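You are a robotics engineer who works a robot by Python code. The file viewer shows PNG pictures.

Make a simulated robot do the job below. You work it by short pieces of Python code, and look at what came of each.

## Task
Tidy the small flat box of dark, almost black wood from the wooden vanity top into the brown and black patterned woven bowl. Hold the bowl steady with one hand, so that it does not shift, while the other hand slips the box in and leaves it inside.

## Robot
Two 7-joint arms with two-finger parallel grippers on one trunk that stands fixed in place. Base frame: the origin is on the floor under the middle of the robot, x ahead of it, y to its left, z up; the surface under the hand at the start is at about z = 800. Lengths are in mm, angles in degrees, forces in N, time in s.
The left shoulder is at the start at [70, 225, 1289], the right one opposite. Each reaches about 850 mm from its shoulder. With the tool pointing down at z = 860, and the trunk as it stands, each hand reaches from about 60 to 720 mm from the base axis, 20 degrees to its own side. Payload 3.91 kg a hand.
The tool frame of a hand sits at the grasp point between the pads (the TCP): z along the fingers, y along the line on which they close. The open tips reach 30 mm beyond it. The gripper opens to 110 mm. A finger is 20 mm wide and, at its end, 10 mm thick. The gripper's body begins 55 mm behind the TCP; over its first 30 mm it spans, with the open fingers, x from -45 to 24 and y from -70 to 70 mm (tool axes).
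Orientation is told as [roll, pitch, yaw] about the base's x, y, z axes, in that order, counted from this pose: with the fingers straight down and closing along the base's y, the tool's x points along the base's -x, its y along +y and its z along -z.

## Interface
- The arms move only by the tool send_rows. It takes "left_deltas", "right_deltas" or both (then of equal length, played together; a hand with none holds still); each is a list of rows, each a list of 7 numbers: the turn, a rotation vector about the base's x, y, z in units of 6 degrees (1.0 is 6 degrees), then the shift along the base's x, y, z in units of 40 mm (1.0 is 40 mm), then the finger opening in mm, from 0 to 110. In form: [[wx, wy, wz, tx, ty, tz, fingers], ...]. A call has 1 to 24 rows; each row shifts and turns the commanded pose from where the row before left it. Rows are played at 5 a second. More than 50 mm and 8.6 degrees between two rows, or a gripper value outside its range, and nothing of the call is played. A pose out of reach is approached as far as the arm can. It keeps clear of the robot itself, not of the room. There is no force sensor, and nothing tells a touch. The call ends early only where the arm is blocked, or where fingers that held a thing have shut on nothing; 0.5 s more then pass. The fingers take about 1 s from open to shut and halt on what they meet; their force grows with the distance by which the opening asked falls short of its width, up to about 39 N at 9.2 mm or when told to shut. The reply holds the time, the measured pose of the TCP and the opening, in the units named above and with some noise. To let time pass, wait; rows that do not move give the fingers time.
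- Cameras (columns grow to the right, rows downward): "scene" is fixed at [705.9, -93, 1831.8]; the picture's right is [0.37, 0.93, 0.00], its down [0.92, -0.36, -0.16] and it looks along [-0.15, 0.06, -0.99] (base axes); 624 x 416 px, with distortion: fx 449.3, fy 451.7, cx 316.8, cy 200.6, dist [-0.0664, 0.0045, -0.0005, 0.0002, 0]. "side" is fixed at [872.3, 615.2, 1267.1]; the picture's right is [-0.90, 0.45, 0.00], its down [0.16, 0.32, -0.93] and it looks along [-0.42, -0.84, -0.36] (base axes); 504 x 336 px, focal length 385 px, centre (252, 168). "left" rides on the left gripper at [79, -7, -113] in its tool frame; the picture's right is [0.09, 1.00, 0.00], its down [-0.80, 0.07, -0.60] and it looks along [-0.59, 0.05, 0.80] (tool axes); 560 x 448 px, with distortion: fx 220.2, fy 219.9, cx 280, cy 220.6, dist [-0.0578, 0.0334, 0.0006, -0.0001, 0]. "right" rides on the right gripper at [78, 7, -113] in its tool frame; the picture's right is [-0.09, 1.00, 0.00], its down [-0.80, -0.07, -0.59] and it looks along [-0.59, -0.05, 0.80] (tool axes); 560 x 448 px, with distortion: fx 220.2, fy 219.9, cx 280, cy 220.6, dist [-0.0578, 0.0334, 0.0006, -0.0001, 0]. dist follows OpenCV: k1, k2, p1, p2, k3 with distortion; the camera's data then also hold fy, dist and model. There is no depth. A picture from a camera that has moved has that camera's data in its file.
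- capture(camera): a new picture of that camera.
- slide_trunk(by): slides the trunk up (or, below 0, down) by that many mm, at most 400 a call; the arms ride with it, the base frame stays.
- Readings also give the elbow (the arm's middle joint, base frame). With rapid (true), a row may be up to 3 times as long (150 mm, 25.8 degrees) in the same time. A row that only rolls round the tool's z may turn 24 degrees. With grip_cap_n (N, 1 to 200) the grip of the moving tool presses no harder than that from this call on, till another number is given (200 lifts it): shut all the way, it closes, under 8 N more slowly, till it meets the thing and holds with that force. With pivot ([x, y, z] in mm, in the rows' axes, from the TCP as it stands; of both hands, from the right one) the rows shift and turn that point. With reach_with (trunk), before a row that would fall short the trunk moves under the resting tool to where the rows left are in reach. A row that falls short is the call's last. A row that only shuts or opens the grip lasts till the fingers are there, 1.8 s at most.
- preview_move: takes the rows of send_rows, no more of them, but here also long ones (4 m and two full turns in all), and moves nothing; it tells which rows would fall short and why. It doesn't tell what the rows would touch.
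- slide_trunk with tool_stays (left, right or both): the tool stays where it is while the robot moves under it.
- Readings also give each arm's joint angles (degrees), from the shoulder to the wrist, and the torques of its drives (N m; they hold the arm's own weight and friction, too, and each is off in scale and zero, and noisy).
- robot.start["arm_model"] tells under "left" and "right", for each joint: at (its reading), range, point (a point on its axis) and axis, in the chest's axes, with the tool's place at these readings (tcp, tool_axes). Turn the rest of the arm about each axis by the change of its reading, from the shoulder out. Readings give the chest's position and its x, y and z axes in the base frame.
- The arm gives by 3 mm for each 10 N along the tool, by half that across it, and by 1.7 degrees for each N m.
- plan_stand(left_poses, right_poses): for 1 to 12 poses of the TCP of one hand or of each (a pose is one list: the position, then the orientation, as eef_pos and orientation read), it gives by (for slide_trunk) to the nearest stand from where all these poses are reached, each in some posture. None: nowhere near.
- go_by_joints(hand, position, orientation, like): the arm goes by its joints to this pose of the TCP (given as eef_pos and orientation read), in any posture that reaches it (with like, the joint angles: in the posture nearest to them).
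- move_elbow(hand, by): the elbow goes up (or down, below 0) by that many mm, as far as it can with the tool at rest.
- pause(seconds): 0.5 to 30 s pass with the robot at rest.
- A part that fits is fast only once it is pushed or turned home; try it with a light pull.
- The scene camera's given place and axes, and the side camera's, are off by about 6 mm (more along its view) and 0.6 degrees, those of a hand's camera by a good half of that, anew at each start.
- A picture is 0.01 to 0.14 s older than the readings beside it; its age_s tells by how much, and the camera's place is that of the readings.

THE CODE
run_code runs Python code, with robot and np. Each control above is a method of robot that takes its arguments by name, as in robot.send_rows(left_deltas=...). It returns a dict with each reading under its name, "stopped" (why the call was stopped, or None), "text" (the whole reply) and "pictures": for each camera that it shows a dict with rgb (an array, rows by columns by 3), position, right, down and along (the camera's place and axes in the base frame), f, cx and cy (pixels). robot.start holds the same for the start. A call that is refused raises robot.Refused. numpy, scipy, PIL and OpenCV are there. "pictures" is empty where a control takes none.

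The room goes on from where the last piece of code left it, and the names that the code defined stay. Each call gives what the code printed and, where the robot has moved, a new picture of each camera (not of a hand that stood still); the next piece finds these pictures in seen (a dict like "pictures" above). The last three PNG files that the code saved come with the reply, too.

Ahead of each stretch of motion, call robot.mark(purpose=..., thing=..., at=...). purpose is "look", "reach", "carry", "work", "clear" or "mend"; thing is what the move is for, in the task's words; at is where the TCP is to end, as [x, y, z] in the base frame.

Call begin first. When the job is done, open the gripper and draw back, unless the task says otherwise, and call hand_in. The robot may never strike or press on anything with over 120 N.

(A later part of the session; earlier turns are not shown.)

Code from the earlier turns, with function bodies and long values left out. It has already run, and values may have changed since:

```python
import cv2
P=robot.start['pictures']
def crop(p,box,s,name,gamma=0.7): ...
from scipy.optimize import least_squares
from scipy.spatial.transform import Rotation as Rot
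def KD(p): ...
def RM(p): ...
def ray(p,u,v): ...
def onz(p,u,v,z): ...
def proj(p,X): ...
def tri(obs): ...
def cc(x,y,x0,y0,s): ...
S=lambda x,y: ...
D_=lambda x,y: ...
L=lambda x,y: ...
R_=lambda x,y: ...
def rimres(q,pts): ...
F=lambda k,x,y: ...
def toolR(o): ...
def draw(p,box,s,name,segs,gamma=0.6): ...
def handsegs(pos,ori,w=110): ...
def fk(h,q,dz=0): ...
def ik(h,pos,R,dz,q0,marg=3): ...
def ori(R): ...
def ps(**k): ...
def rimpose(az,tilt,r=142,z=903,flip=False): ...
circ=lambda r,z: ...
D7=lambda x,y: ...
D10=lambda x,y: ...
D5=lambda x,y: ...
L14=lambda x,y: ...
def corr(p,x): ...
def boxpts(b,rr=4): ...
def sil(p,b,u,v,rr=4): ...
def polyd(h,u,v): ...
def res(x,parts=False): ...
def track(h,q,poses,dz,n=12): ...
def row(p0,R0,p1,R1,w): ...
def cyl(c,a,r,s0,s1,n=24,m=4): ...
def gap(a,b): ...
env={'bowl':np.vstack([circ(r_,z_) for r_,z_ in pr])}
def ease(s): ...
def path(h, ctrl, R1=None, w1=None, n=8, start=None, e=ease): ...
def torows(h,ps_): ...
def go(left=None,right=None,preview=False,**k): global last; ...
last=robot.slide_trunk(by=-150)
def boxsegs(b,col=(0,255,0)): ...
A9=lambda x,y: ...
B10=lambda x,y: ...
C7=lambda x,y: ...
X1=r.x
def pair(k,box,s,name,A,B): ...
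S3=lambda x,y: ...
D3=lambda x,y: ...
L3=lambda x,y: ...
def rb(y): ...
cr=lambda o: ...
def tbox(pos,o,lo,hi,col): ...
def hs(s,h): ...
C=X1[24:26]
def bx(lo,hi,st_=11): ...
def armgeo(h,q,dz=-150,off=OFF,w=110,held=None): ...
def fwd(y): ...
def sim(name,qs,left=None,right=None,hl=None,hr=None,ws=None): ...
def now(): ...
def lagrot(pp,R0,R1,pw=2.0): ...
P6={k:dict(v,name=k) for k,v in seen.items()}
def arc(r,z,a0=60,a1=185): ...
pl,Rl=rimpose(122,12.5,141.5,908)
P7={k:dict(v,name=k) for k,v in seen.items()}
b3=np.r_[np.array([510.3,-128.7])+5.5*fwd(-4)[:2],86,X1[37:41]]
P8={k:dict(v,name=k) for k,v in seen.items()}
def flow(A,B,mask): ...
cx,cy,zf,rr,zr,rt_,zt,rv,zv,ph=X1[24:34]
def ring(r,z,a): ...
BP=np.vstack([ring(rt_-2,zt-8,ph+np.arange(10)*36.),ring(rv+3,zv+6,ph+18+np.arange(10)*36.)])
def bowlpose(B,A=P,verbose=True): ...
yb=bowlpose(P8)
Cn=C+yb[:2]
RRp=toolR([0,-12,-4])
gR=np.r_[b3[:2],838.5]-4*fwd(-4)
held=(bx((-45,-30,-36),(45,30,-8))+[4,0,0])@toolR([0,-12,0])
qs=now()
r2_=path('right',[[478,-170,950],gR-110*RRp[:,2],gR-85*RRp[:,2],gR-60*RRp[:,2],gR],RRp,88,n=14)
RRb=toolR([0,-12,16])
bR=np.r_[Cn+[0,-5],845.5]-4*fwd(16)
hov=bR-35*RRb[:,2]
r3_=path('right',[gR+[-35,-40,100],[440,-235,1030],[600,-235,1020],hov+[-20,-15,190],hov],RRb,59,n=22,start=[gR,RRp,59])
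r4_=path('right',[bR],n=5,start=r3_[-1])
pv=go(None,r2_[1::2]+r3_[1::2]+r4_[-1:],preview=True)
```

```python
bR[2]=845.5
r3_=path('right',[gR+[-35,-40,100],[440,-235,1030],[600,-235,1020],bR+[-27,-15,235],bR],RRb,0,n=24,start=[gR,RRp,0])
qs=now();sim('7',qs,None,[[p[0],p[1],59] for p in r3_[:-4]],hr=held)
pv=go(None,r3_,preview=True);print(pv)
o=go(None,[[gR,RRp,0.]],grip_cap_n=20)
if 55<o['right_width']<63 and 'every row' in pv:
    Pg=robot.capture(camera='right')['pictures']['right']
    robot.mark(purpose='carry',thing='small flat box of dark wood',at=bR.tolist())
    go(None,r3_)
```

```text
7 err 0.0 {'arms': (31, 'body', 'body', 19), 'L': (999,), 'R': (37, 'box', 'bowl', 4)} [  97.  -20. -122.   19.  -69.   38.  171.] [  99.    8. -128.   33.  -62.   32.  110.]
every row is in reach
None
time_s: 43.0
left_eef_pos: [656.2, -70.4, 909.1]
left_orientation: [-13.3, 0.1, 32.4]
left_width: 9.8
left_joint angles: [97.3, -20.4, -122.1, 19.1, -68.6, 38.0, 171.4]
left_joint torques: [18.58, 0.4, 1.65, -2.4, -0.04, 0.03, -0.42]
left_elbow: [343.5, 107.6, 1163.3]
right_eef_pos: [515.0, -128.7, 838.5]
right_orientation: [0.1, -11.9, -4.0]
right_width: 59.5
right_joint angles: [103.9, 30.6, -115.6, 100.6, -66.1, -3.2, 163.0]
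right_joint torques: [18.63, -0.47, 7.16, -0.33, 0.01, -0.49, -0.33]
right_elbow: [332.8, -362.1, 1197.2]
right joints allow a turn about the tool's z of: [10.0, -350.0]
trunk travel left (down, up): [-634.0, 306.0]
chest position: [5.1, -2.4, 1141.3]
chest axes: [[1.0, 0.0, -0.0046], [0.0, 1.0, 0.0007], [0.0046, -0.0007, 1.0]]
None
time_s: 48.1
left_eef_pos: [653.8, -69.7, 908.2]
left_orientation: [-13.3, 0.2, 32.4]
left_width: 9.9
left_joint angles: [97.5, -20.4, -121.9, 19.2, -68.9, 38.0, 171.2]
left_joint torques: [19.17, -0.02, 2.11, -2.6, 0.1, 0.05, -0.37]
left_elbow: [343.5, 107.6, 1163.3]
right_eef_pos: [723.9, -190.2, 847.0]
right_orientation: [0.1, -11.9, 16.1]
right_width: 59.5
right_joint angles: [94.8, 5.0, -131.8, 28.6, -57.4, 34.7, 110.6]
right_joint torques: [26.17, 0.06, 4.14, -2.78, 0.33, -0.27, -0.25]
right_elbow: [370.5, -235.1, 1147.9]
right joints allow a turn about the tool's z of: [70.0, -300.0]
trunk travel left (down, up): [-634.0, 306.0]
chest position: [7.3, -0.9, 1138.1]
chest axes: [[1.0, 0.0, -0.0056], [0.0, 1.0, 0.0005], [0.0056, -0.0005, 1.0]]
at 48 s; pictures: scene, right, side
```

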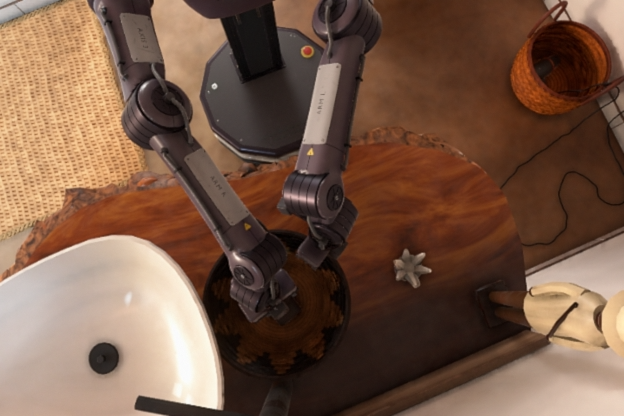

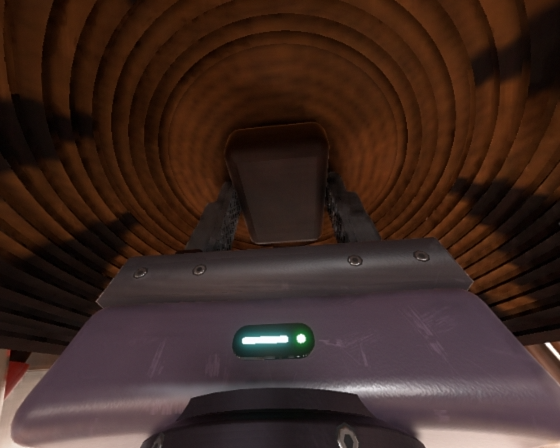

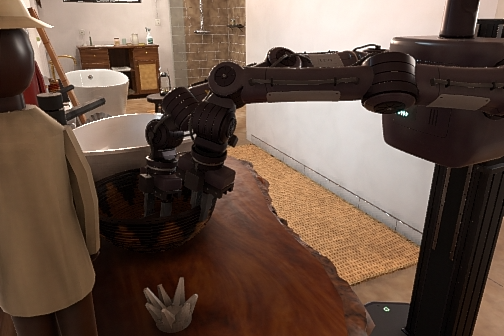

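```python
P9={k:dict(v,name=k) for k,v in seen.items()};s9=last
P9['left']=dict(robot.capture(camera='left')['pictures']['left'],name='left')
draw(P9['left'],(0,0,340,270),3.5,'a.png',[],0.5)
print(tri([cr(S(400,530)),cr((P6['left'],*cc(208,434,150,40,5))),cr(L(470,308)),cr(R_(380,412))]))
```

```text
(array([ 729.05486126, -190.59418878,  809.69679018]), [array([-0.4, -0.5]), array([0.2, 0.4]), array([0.4, 0.4]), array([-0.4,  0. ])])
at 48 s; pictures: a.png
```

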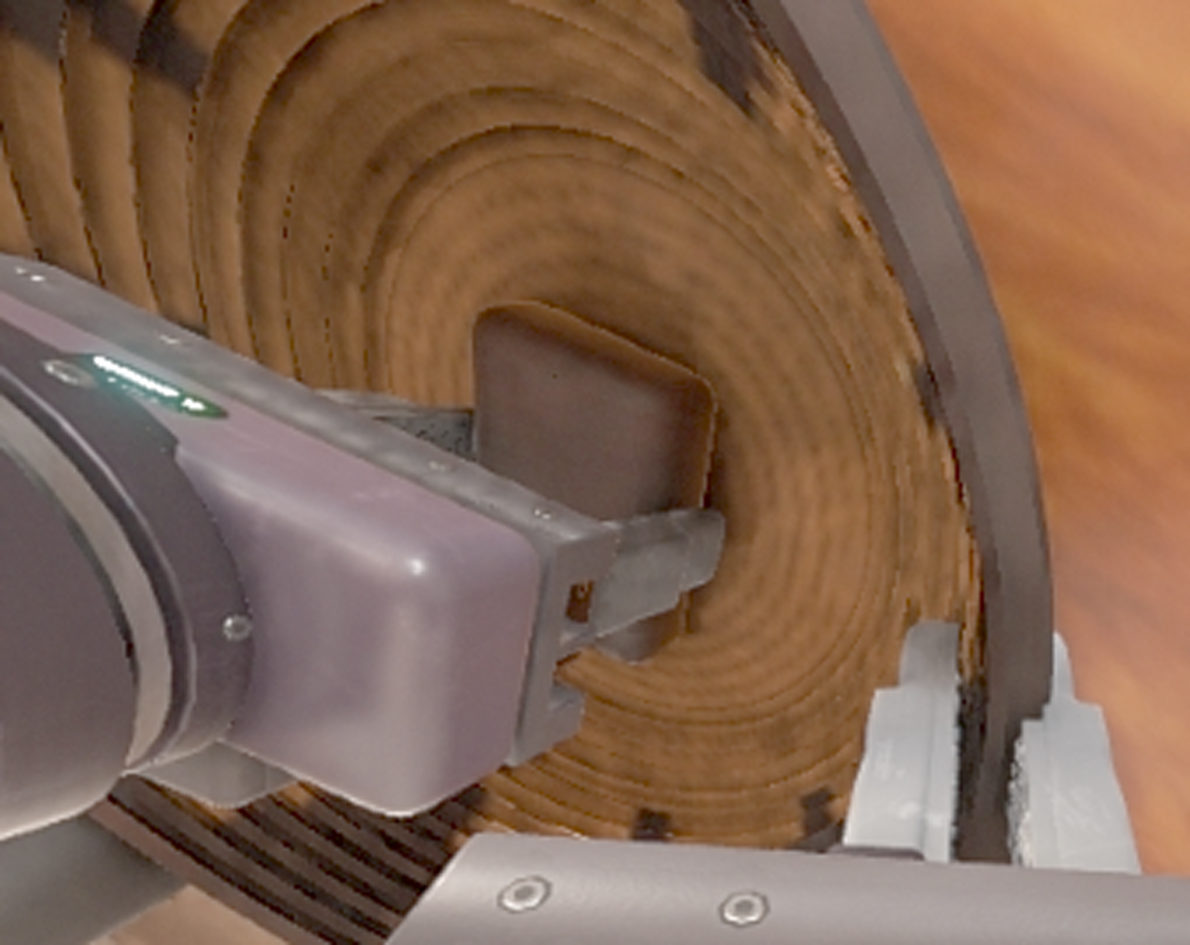

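```python
outR=np.array([600,-230,1045.])
r5_=path('right',[bR+[-25,-14,130],[690,-222,1040],outR],n=12,start=[bR,RRb,78.])
qs=now();sim('9',qs,None,r5_[2:])
pv=go(None,r5_,preview=True);print(pv)
if 'every row' in pv:
    robot.mark(purpose='clear',thing='small flat box of dark wood',at=outR.tolist())
    go(None,[[bR,RRb,78.]]+r5_)
```

```text
9 err 0.0 {'arms': (33, 'body', 'body', 0), 'L': (999,), 'R': (45, 'fing', 'bowl', 0)} [  98.  -20. -122.   19.  -69.   38.  171.] [ 125.   34. -117.   78.  -79.   24.  116.]
every row is in reach
None
time_s: 51.7
left_eef_pos: [653.9, -69.8, 908.4]
left_orientation: [-13.3, 0.2, 32.4]
left_width: 9.9
left_joint angles: [97.4, -20.5, -122.4, 19.0, -68.6, 38.5, 171.4]
left_joint torques: [19.58, 1.28, 1.71, -2.66, -0.11, -0.03, -0.33]
left_elbow: [344.0, 104.3, 1164.8]
right_eef_pos: [600.1, -230.9, 1046.2]
right_orientation: [0.1, -11.9, 16.1]
right_width: 78.1
right_joint angles: [128.4, 33.2, -121.8, 79.1, -75.6, 27.1, 117.6]
right_joint torques: [20.45, -2.06, 7.37, -2.88, 0.22, -0.27, -0.35]
right_elbow: [281.7, -372.8, 1292.5]
right joints allow a turn about the tool's z of: [50.0, -300.0]
trunk travel left (down, up): [-634.0, 306.0]
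chest position: [6.1, -2.4, 1139.5]
chest axes: [[1.0, 0.0, -0.0049], [0.0, 1.0, 0.0014], [0.0049, -0.0014, 1.0]]
at 52 s; pictures: scene, right, side
```

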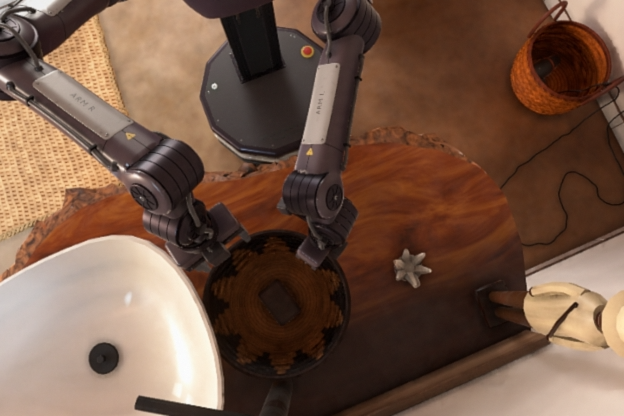

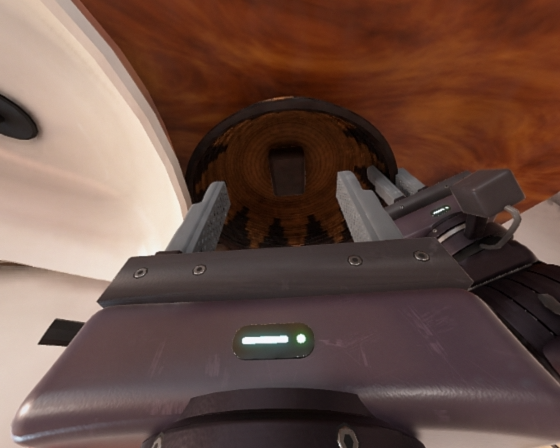

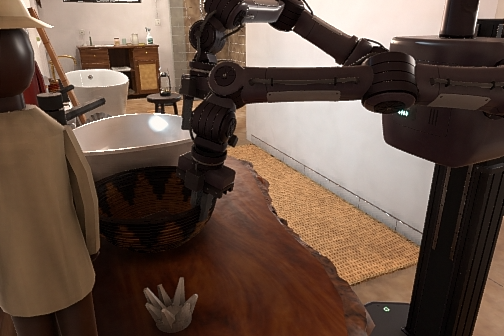

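```python
outL=np.array([595,40,1035.])
l6_=path('left',[pl-95*Rl[:,2],outL],n=8,start=[pl,Rl,50.])
qs=now();sim('10',qs,l6_)
pv=go(l6_,preview=True);print(pv)
if 'every row' in pv:
    robot.mark(purpose='clear',thing='brown and black patterned woven bowl',at=outL.tolist())
    go([[pl,Rl,50.]]+l6_)
    PF={k:dict(robot.capture(camera=k)['pictures'][k],name=k) for k in('scene','side')}
    bowlpose(PF)
    pair('scene',(190,180,450,395),3,'a.png',P,PF)
```

```text
10 err 7.8 {'arms': (60, 'cam', 'fing', 0), 'L': (17, 'fing', 'bowl', 0), 'R': (999,)} [ 113.   13. -100.   62.  -84.   25.  172.] [ 128.   33. -122.   79.  -76.   27.  118.]
left hand would fall short: row 6, 7 (row 6: joint 5, 7 at its end (1 is at the shoulder); short by 10.0 mm and 0.0 degrees; another posture of the arm reaches the last pose; with reach_with the robot looks for a place from which the rows are in reach)
at 52 s; pictures: scene, side
```

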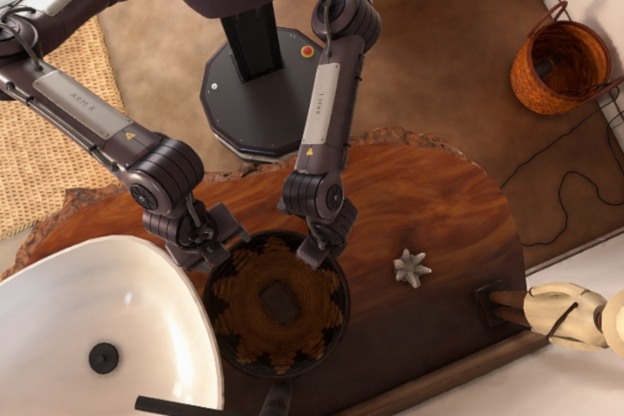

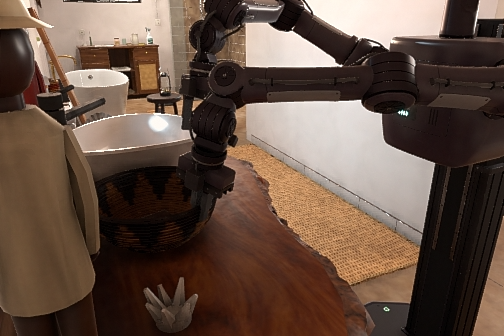

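```python
outL=np.array([600,35,1025.]);Ro=toolR([-12.5,-6,20])
l6_=lagrot(path('left',[pl-105*Rl[:,2],outL],Ro,n=8,start=[pl,Rl,50.]),Rl,Ro,1.5)
qs=now();sim('10',qs,l6_)
pv=go(l6_,preview=True);print(pv)
if 'every row' in pv:
    robot.mark(purpose='clear',thing='brown and black patterned woven bowl',at=outL.tolist())
    go([[pl,Rl,50.]]+l6_)
    PF={k:dict(robot.capture(camera=k)['pictures'][k],name=k) for k in('scene','side')}
    bowlpose(PF)
    pair('scene',(190,180,450,395),3,'a.png',P,PF)
```

```text
10 err 0.0 {'arms': (60, 'cam', 'fing', 0), 'L': (17, 'fing', 'bowl', 0), 'R': (999,)} [ 115.   14. -104.   69.  -77.   23.  167.] [ 128.   33. -122.   79.  -76.   27.  118.]
every row is in reach
None
time_s: 55.2
left_eef_pos: [597.4, 35.3, 1026.5]
left_orientation: [-12.2, -5.9, 20.1]
left_width: 50.0
left_joint angles: [117.0, 14.4, -106.5, 71.5, -75.1, 24.4, 169.3]
left_joint torques: [18.27, 0.95, 6.13, -2.68, 0.15, 0.05, -0.15]
left_elbow: [335.8, 281.9, 1267.6]
right_eef_pos: [600.0, -230.4, 1046.0]
right_orientation: [0.1, -11.8, 16.1]
right_width: 78.1
right_joint angles: [128.3, 33.3, -121.8, 79.1, -75.6, 27.1, 117.5]
right_joint torques: [20.52, -1.89, 7.15, -2.47, 0.27, -0.25, -0.29]
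right_elbow: [281.7, -372.8, 1292.5]
left joints allow a turn about the tool's z of: [360.0, 0.0]
trunk travel left (down, up): [-634.0, 306.0]
chest position: [5.6, -0.0, 1139.9]
chest axes: [[1.0, 0.0, -0.0049], [0.0, 1.0, 0.0008], [0.0049, -0.0008, 1.0]]
14 shift [-2.2  2.8  1.3] turn [ 0.1  0.4 -1.2] median residual 0.16
at 55 s; pictures: scene, left, side, a.png
```

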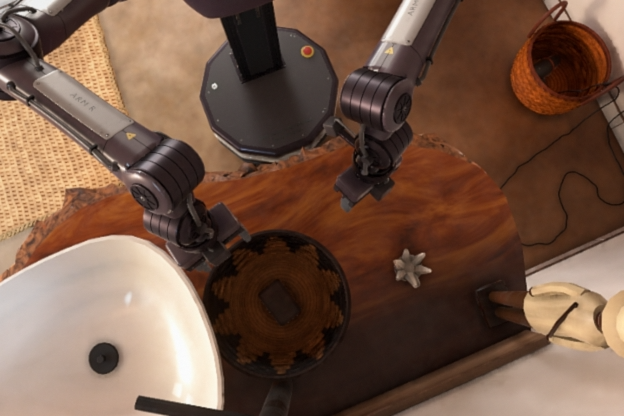

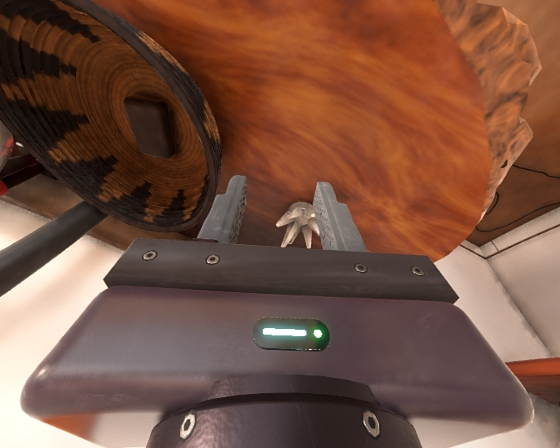

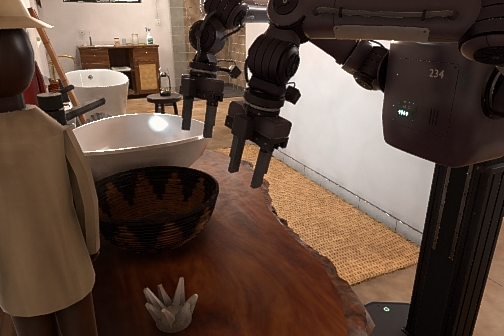

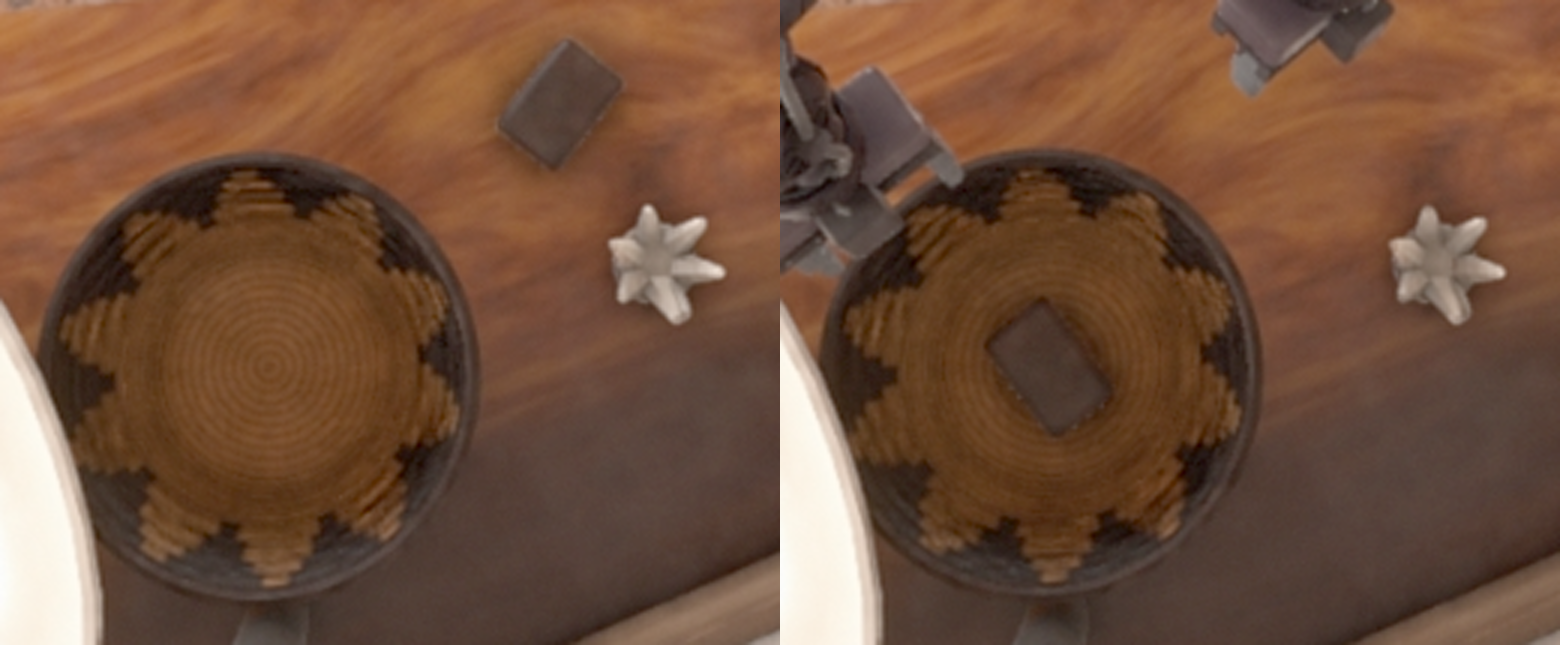

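Request:
hand_in()

```text
Handed in.
```

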